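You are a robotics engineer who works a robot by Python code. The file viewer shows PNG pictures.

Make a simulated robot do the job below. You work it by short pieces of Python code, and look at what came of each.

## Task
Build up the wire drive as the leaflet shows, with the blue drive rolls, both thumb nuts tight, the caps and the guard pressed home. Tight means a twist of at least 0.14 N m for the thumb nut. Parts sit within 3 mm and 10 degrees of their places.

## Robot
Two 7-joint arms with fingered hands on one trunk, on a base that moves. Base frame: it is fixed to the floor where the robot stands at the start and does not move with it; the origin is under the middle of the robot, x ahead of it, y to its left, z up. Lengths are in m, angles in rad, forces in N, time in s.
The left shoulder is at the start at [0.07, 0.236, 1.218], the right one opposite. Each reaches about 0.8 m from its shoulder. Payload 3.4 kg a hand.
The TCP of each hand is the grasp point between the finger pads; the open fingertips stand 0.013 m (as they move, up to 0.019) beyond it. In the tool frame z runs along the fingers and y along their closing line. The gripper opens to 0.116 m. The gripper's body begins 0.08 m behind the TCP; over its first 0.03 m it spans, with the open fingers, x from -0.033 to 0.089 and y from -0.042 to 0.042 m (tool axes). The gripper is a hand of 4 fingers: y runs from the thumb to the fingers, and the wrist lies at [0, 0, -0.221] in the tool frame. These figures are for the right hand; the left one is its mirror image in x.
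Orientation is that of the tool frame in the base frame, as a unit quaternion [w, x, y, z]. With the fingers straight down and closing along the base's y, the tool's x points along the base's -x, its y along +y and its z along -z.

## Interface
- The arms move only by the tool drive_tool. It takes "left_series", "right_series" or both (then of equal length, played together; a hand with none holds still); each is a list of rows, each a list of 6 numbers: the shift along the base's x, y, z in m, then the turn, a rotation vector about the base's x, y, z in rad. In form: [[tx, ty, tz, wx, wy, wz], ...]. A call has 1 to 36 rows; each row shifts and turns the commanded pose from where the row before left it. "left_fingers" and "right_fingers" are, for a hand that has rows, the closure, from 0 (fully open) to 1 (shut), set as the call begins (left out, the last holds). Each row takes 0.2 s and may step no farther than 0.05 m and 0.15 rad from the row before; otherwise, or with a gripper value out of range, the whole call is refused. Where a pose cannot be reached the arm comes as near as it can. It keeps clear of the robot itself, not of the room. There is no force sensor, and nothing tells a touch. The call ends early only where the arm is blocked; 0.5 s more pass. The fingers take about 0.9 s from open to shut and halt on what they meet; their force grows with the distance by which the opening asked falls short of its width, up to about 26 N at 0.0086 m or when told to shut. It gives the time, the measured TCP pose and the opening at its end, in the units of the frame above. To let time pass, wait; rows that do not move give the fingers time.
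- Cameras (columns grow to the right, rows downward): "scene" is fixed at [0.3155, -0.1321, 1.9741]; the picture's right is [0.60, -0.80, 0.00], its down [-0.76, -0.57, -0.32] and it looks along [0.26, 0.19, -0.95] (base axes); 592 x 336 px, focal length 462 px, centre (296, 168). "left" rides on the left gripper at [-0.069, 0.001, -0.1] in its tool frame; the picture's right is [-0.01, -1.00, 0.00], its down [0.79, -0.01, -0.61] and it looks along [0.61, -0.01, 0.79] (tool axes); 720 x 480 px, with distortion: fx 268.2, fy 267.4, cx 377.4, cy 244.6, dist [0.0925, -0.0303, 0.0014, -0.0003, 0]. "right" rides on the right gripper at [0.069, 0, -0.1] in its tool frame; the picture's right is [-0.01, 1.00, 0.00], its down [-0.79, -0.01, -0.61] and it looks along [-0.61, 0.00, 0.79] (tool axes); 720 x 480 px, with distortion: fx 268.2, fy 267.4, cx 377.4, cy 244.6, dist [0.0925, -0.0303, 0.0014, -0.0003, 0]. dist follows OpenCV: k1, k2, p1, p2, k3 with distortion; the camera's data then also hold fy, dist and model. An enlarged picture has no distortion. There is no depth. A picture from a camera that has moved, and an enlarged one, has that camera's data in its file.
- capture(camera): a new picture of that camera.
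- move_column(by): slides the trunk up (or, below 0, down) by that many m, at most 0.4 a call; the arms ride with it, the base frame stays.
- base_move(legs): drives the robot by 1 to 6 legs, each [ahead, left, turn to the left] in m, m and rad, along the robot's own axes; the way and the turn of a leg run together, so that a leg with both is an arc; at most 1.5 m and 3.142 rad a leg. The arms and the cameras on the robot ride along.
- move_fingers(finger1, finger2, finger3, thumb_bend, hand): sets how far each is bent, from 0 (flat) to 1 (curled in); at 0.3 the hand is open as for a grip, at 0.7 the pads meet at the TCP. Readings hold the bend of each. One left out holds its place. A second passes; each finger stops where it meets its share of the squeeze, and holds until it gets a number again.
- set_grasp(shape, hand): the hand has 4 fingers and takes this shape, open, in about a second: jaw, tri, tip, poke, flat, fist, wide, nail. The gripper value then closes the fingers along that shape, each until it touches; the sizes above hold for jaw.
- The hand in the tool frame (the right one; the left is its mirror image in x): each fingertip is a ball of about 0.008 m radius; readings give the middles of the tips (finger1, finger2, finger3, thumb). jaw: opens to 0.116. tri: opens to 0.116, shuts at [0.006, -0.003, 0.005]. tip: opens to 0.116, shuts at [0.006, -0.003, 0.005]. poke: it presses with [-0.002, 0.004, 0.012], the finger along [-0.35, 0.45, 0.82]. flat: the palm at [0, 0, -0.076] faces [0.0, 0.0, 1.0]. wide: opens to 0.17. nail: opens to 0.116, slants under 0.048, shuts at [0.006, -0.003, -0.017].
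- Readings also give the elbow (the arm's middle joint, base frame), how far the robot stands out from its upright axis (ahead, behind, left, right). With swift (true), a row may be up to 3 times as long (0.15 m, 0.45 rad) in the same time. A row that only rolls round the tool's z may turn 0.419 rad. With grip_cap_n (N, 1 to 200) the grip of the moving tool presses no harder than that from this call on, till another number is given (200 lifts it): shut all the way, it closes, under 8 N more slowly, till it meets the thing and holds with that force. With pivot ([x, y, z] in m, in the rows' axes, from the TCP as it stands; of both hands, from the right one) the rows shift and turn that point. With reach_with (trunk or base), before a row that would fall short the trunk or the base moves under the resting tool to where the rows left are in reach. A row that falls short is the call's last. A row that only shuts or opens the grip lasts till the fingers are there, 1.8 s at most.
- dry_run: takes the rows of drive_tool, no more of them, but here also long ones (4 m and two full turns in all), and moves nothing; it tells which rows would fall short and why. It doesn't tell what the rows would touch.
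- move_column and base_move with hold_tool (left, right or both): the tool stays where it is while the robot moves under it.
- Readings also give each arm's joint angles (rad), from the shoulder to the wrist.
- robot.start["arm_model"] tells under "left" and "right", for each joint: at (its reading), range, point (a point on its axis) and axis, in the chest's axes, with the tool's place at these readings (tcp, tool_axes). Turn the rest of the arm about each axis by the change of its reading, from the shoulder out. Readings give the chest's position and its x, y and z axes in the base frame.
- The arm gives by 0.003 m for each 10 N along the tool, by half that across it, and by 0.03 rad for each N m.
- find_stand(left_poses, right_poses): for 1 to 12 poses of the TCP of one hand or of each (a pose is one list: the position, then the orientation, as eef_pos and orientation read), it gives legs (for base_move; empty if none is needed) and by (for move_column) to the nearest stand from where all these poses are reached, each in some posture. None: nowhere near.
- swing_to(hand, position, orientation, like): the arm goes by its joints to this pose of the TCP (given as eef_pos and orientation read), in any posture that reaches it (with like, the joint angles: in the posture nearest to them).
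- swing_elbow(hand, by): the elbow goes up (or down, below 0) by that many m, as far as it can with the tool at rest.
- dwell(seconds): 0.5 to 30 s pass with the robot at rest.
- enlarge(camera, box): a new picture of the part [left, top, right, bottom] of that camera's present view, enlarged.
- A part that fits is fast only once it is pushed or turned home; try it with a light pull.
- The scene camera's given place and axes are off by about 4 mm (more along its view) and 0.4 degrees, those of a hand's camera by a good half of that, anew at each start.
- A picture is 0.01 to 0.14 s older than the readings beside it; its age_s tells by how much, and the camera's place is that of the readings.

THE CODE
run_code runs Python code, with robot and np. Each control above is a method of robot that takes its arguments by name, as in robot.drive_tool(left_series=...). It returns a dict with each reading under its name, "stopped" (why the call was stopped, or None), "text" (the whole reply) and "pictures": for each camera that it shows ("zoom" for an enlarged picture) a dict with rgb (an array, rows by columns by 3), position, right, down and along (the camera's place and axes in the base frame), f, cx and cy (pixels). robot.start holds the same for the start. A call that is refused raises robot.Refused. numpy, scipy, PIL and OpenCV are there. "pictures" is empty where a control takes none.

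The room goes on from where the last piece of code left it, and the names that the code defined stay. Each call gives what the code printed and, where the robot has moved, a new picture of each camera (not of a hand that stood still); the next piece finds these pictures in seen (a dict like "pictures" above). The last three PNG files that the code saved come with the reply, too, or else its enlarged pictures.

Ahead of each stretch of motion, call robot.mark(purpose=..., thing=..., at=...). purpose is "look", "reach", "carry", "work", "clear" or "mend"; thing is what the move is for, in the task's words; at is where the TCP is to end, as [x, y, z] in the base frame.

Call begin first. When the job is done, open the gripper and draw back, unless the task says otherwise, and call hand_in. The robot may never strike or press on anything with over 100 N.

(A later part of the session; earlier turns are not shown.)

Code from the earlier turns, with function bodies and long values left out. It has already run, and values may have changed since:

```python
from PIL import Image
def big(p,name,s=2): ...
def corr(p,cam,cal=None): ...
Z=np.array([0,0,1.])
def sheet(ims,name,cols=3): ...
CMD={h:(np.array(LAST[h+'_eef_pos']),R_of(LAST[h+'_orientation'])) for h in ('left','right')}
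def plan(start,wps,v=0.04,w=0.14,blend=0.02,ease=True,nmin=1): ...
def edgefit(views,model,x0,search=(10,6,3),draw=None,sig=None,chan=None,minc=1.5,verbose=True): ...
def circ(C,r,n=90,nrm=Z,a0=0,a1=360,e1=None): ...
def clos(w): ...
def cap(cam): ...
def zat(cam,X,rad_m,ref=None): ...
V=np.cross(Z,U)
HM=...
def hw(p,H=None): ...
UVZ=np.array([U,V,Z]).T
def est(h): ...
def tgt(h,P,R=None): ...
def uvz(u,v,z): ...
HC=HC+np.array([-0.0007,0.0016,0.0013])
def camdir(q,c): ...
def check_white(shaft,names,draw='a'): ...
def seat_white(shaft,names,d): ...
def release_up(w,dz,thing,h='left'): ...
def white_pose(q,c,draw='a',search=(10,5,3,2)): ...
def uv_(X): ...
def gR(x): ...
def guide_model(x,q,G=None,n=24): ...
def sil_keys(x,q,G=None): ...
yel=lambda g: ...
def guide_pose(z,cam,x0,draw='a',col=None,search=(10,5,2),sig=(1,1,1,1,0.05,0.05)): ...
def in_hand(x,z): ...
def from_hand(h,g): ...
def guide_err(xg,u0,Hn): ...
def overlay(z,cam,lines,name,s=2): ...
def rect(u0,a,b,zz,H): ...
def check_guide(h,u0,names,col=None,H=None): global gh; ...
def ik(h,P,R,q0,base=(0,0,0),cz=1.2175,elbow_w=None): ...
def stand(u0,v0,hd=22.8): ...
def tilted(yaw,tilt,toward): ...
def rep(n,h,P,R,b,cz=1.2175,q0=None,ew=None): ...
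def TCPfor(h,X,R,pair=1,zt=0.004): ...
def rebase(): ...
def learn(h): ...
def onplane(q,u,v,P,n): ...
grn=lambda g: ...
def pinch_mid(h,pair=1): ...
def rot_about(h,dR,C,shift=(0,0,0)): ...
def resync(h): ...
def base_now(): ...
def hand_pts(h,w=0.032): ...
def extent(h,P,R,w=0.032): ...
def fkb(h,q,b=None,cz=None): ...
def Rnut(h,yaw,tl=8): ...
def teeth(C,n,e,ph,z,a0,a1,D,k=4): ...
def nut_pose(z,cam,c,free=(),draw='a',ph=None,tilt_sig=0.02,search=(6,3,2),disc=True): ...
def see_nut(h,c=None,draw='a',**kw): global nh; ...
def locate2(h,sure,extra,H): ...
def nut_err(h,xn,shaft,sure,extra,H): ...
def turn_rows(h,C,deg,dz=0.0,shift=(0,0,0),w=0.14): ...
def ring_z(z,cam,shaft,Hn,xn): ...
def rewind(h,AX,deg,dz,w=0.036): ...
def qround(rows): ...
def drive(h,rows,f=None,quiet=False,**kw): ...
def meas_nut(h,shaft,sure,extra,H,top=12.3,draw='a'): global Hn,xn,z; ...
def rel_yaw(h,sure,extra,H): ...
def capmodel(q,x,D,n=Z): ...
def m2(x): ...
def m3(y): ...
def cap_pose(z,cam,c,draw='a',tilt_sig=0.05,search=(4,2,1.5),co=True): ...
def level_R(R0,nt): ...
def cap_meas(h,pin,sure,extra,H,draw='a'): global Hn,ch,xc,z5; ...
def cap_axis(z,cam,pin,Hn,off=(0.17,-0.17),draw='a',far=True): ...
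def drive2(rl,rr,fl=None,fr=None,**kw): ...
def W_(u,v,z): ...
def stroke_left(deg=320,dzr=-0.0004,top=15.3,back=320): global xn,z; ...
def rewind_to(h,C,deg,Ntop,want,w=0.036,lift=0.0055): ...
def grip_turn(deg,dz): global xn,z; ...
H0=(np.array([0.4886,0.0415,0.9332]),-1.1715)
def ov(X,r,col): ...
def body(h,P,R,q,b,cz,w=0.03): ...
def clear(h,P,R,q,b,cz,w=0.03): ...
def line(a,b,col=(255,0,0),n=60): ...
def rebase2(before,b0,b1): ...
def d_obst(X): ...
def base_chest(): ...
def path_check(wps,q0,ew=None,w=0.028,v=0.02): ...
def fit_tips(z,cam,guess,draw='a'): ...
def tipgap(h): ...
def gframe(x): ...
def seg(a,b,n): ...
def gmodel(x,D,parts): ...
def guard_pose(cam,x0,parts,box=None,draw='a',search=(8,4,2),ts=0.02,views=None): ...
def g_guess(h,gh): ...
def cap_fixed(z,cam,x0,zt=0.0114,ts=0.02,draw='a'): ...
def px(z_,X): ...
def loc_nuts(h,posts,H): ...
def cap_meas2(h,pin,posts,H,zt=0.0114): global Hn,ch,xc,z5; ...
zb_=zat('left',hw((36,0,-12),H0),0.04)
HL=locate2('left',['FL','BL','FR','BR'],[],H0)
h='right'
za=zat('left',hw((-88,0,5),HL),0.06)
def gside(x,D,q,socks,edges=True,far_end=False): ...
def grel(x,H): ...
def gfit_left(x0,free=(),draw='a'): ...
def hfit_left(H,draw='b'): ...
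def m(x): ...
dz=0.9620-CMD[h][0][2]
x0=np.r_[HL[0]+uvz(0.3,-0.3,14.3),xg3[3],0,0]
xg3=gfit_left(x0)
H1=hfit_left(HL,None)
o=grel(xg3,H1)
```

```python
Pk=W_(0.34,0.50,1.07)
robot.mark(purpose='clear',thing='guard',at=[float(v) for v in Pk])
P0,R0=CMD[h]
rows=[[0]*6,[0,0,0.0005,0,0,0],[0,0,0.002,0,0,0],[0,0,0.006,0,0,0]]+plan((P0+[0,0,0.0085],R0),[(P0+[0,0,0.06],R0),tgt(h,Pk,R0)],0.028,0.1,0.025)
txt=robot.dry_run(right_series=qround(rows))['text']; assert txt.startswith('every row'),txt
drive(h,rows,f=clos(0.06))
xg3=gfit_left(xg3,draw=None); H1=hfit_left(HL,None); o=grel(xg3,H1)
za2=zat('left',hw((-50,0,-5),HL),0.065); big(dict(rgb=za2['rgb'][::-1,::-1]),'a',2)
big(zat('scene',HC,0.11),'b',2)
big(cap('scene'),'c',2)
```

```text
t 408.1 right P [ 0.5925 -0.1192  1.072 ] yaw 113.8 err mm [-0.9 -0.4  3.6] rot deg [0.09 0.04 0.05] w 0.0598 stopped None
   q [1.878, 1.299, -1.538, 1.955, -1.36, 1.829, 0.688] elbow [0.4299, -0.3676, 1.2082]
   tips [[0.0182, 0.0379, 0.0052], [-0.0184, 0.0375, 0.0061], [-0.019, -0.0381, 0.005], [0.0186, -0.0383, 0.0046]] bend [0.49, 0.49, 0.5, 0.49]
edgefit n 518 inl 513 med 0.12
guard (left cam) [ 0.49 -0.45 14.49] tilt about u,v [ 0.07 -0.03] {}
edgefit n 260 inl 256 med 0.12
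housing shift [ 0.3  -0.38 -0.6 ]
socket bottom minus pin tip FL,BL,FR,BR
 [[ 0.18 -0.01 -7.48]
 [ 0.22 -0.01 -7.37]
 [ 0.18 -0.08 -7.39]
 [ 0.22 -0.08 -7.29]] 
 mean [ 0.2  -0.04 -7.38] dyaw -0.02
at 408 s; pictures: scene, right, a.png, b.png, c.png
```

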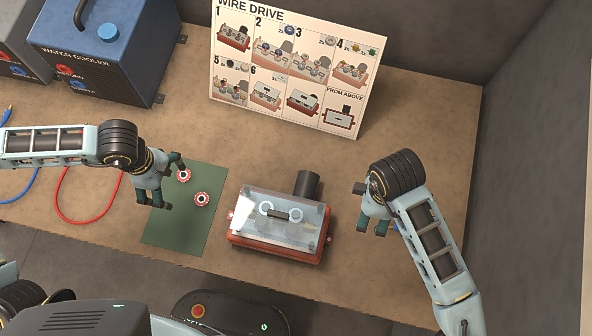

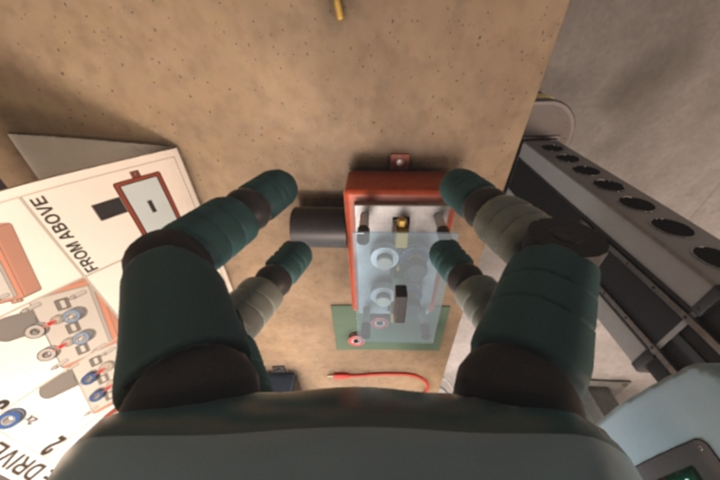

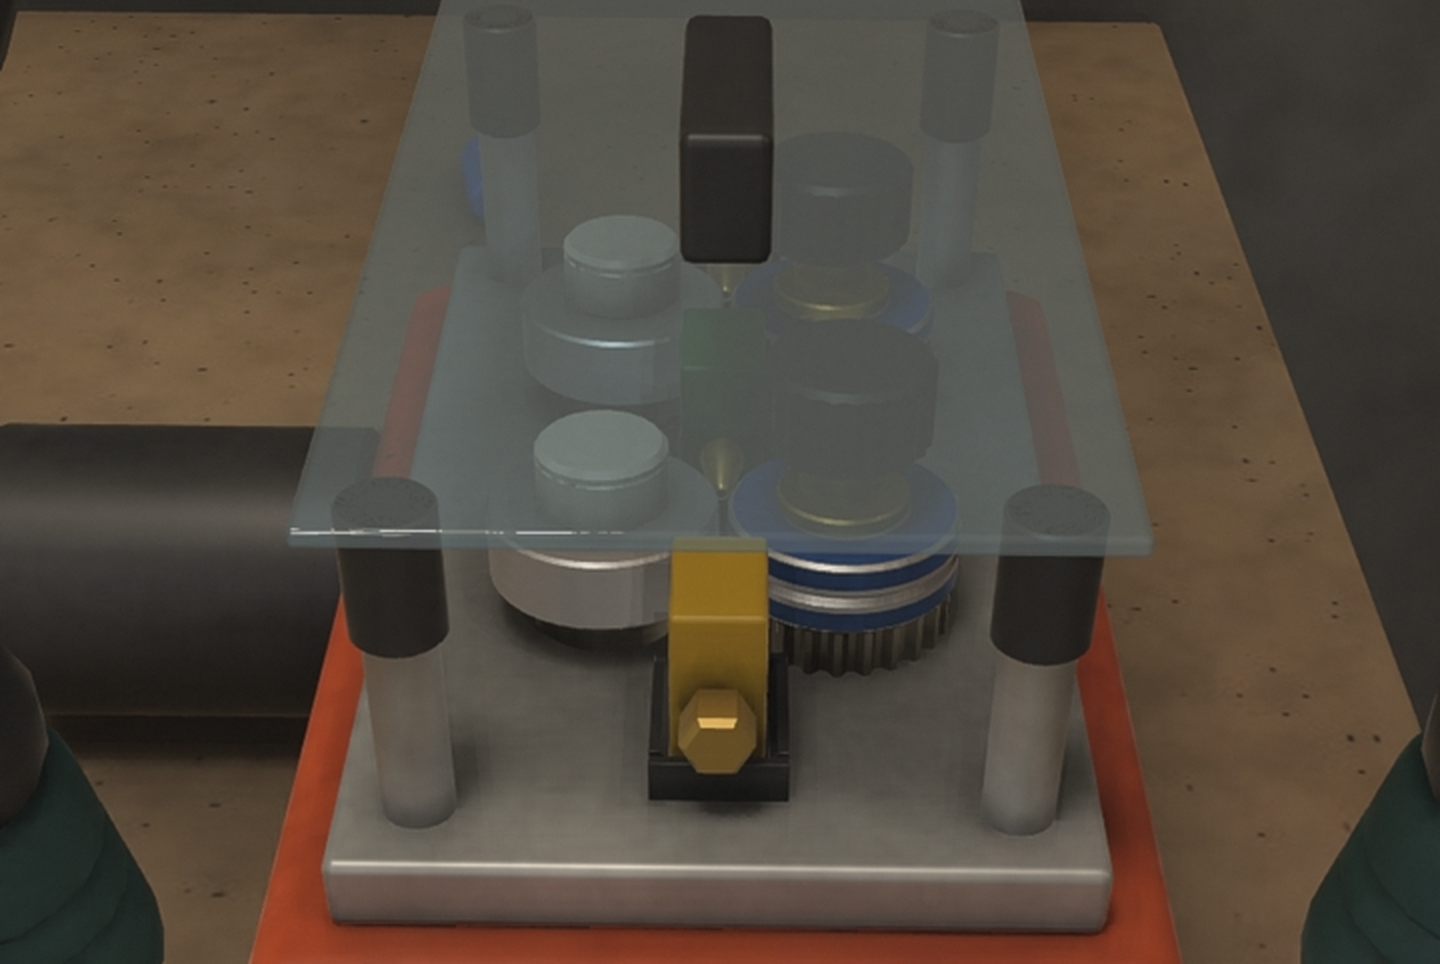

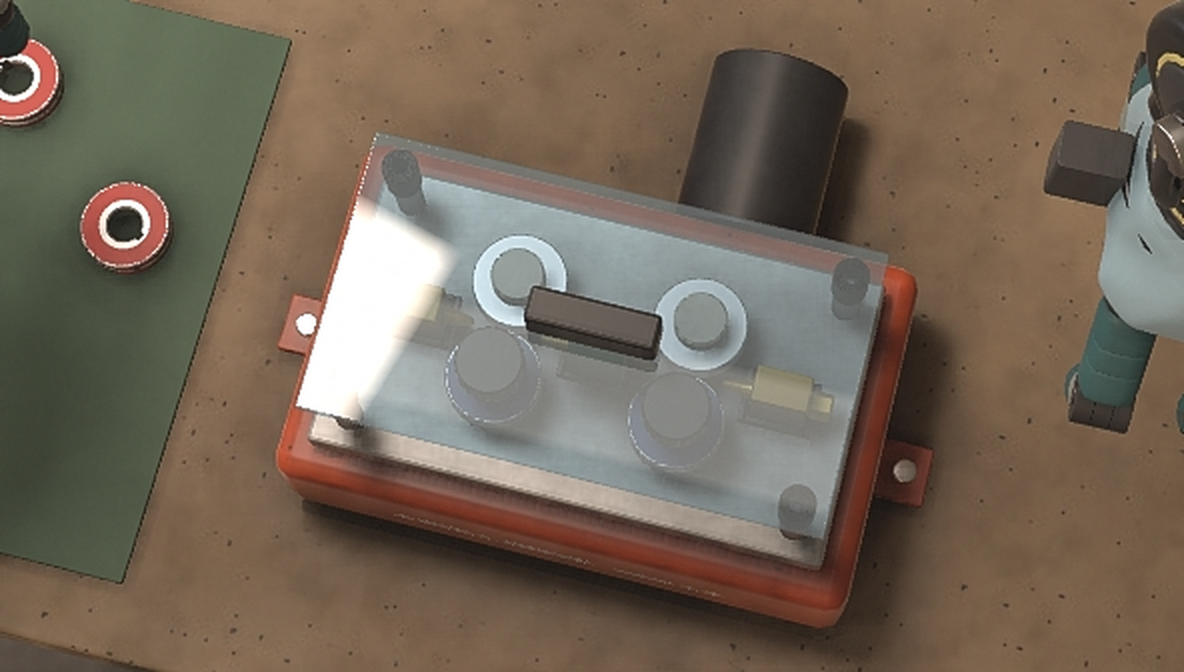

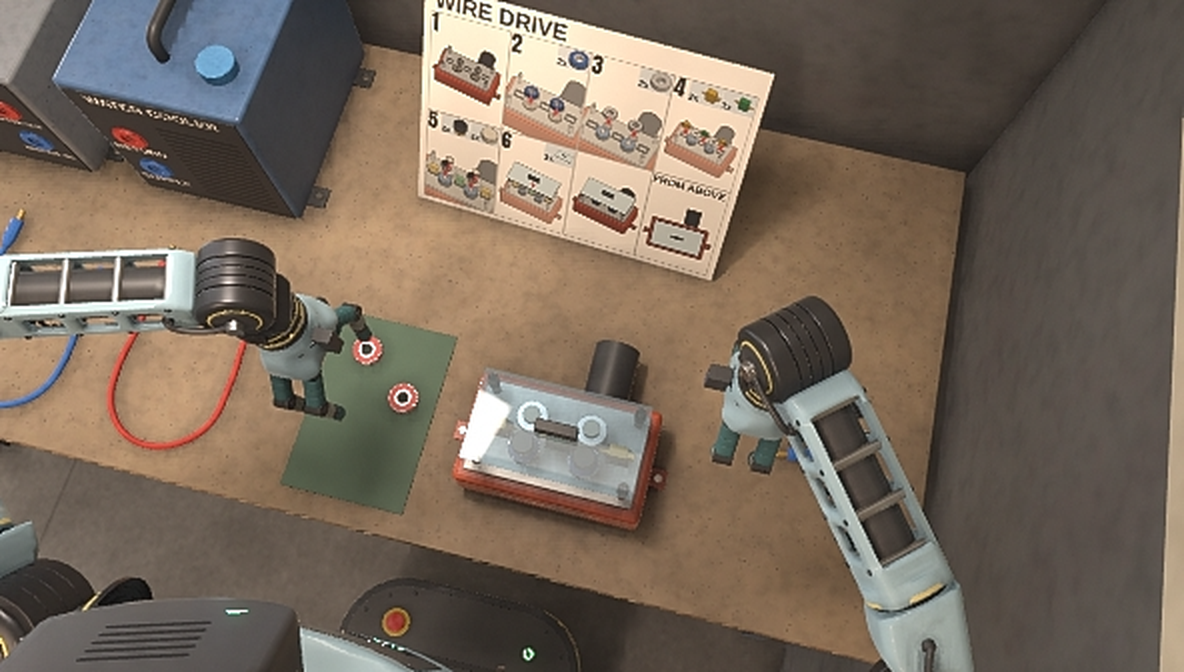

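```python
zr_=zat('right',hw((55,10,-8),H0),0.06); big(dict(rgb=zr_['rgb'][::-1,::-1]),'a',2)
# both caps against their rolls, from above through the guard
qs_=[]
for pin in ('PL','PR'):
    z_=zat('scene',hw(HM[pin],(HC,H0[1])),0.02); q=corr(z_,'scene'); c=hw((HM[pin][0],19,-8.3),(HC,H0[1])); r0=hw((HM[pin][0],19,-18.8),(HC,H0[1]))
    xa=edgefit([q],lambda x:[(circ([x[0],x[1],c[2]-0.001],x[2],60,Z,100,260,camdir(q,c)),0)],[c[0],c[1],0.0104],search=(6,3),minc=0.3,verbose=False,sig=[1,1,1e-4])
    xb=edgefit([q],lambda x:[(circ([x[0],x[1],r0[2]],x[2],80,Z,70,290,camdir(q,c)),0)],[r0[0],r0[1],0.018],search=(6,3),minc=0.3,verbose=False)
    print(pin,'cap minus roll (u,v)',(np.r_[xa[:2]-xb[:2],0]@UVZ*1000)[:2].round(2),xb[2].round(4))
    z_=zat('left',hw(HM[pin],H1),0.02); cap_axis(z_,'left',pin,H1,off=(0,0),draw=None)
s0=robot.start['pictures']['scene']['rgb']; s1=cap('scene')['rgb']
sheet([Image.fromarray(s0).resize((888,504)),Image.fromarray(s1).resize((888,504))],'b',1)
```

```text
PL cap minus roll (u,v) [0.2  0.07] 0.019
edgefit n 216 inl 176 med 0.34
cap bottom minus pin top -5.57 side 0.18
PR cap minus roll (u,v) [ 0.19 -0.63] 0.0182
edgefit n 209 inl 173 med 0.25
cap bottom minus pin top -5.49 side 0.17
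at 408 s; pictures: a.png, b.png
```

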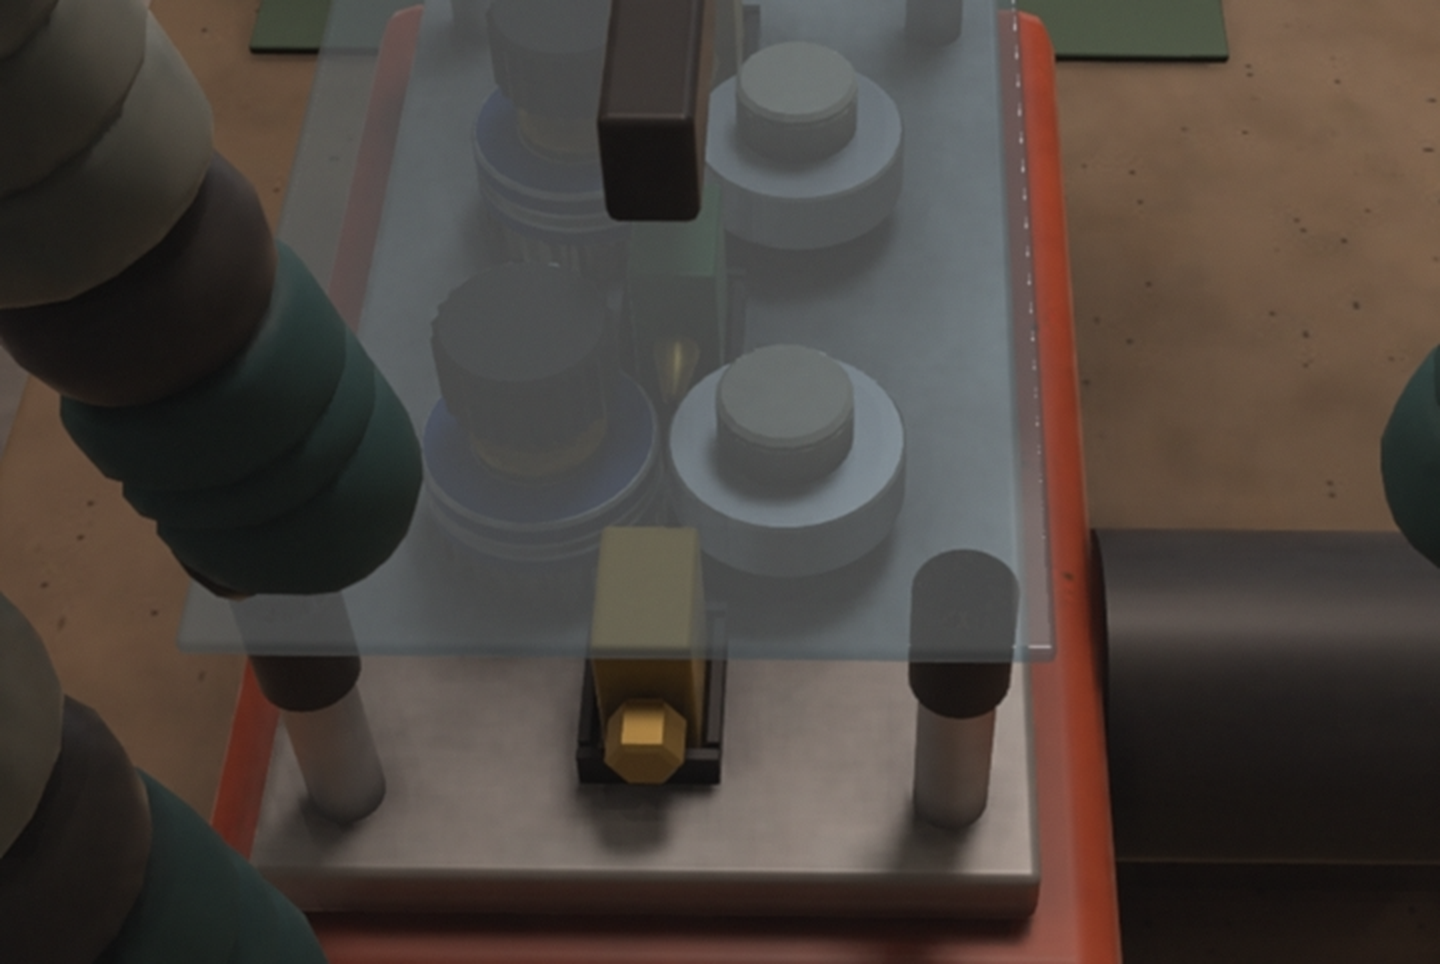

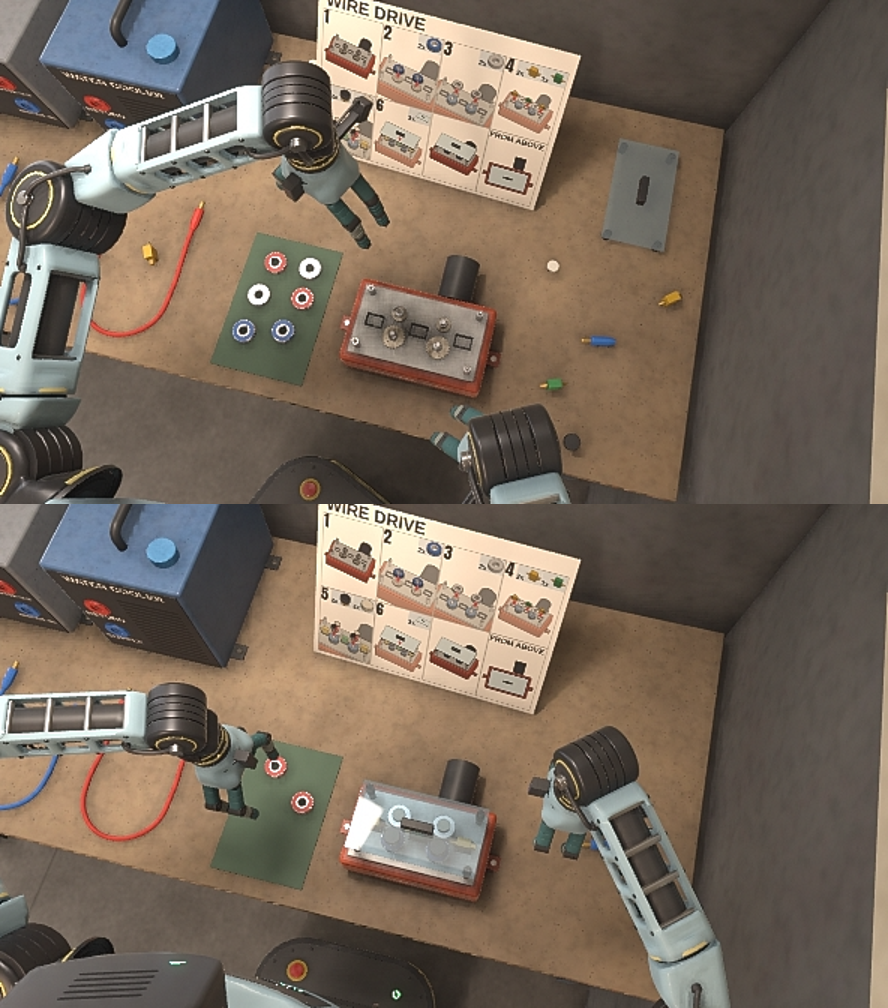

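```python
def cap_vs_roll(z_,pin):
    q=corr(z_,'left'); c=hw((HM[pin][0],19,-8.2),HL); e_=camdir(q,c); r0=hw((HM[pin][0],19,-30.5),HL)
    xa=edgefit([q],lambda x:[(circ(c+[0,0,x[0]-0.001]+x[1]*V,0.0104,60,Z,120,240,e_),0)],[0,0],search=(6,3),minc=0.3,verbose=False)
    xb=edgefit([q],lambda x:[(circ(hw((HM[pin][0],19,-19.2),HL)+[0,0,x[0]]+x[1]*V,0.0182,60,Z,-55,20,e_),0)],[0,0],search=(8,4,2),minc=0.3,verbose=False)
    return ((xa[0]-xb[0])*1000).round(2),(xa[0]*1000).round(2),(xb[0]*1000).round(2)
now=zat('left',hw((36,0,-12),H0),0.04)
for pin in ('PL','PR'): print(pin,'before',cap_vs_roll(zb_,pin) if pin=='PR' else cap_vs_roll(za,pin),'now',cap_vs_roll(now if pin=='PR' else zat('left',hw((-88,0,5),HL),0.06),pin))
sheet([Image.fromarray(zb_['rgb'][::-1,::-1]),Image.fromarray(now['rgb'][::-1,::-1])],'a',2)
```

```text
PL before (np.float64(0.81), np.float64(1.39), np.float64(0.58)) now (np.float64(0.79), np.float64(1.14), np.float64(0.34))
PR before (np.float64(1.16), np.float64(0.5), np.float64(-0.66)) now (np.float64(1.12), np.float64(1.28), np.float64(0.16))
at 408 s; pictures: a.png
```

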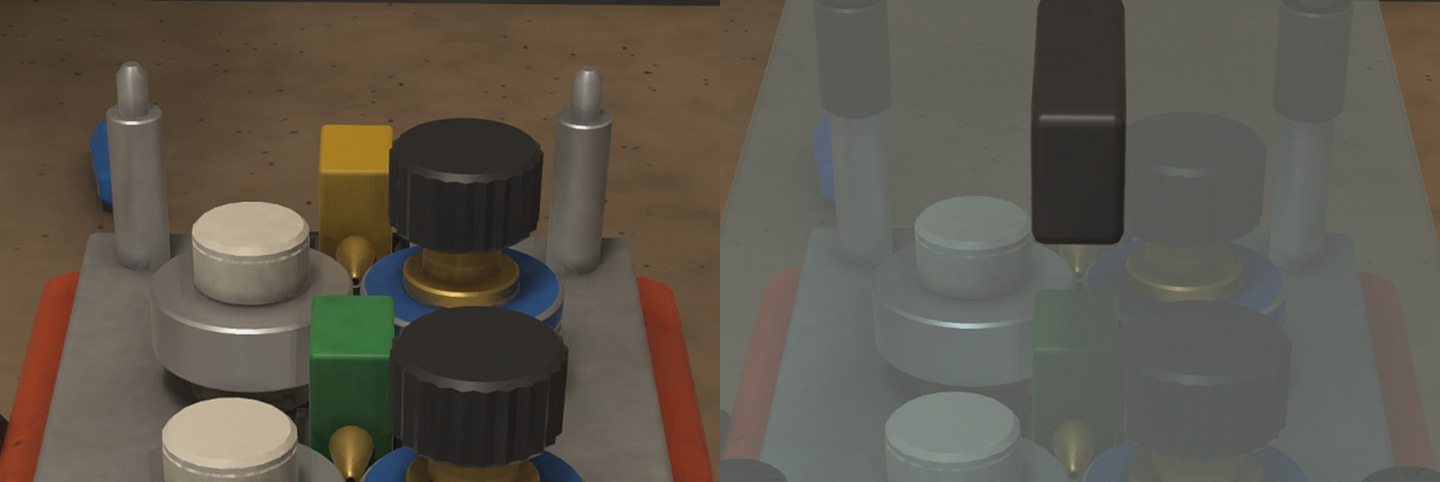

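Request:
hand_in()

```text
Handed in.
```

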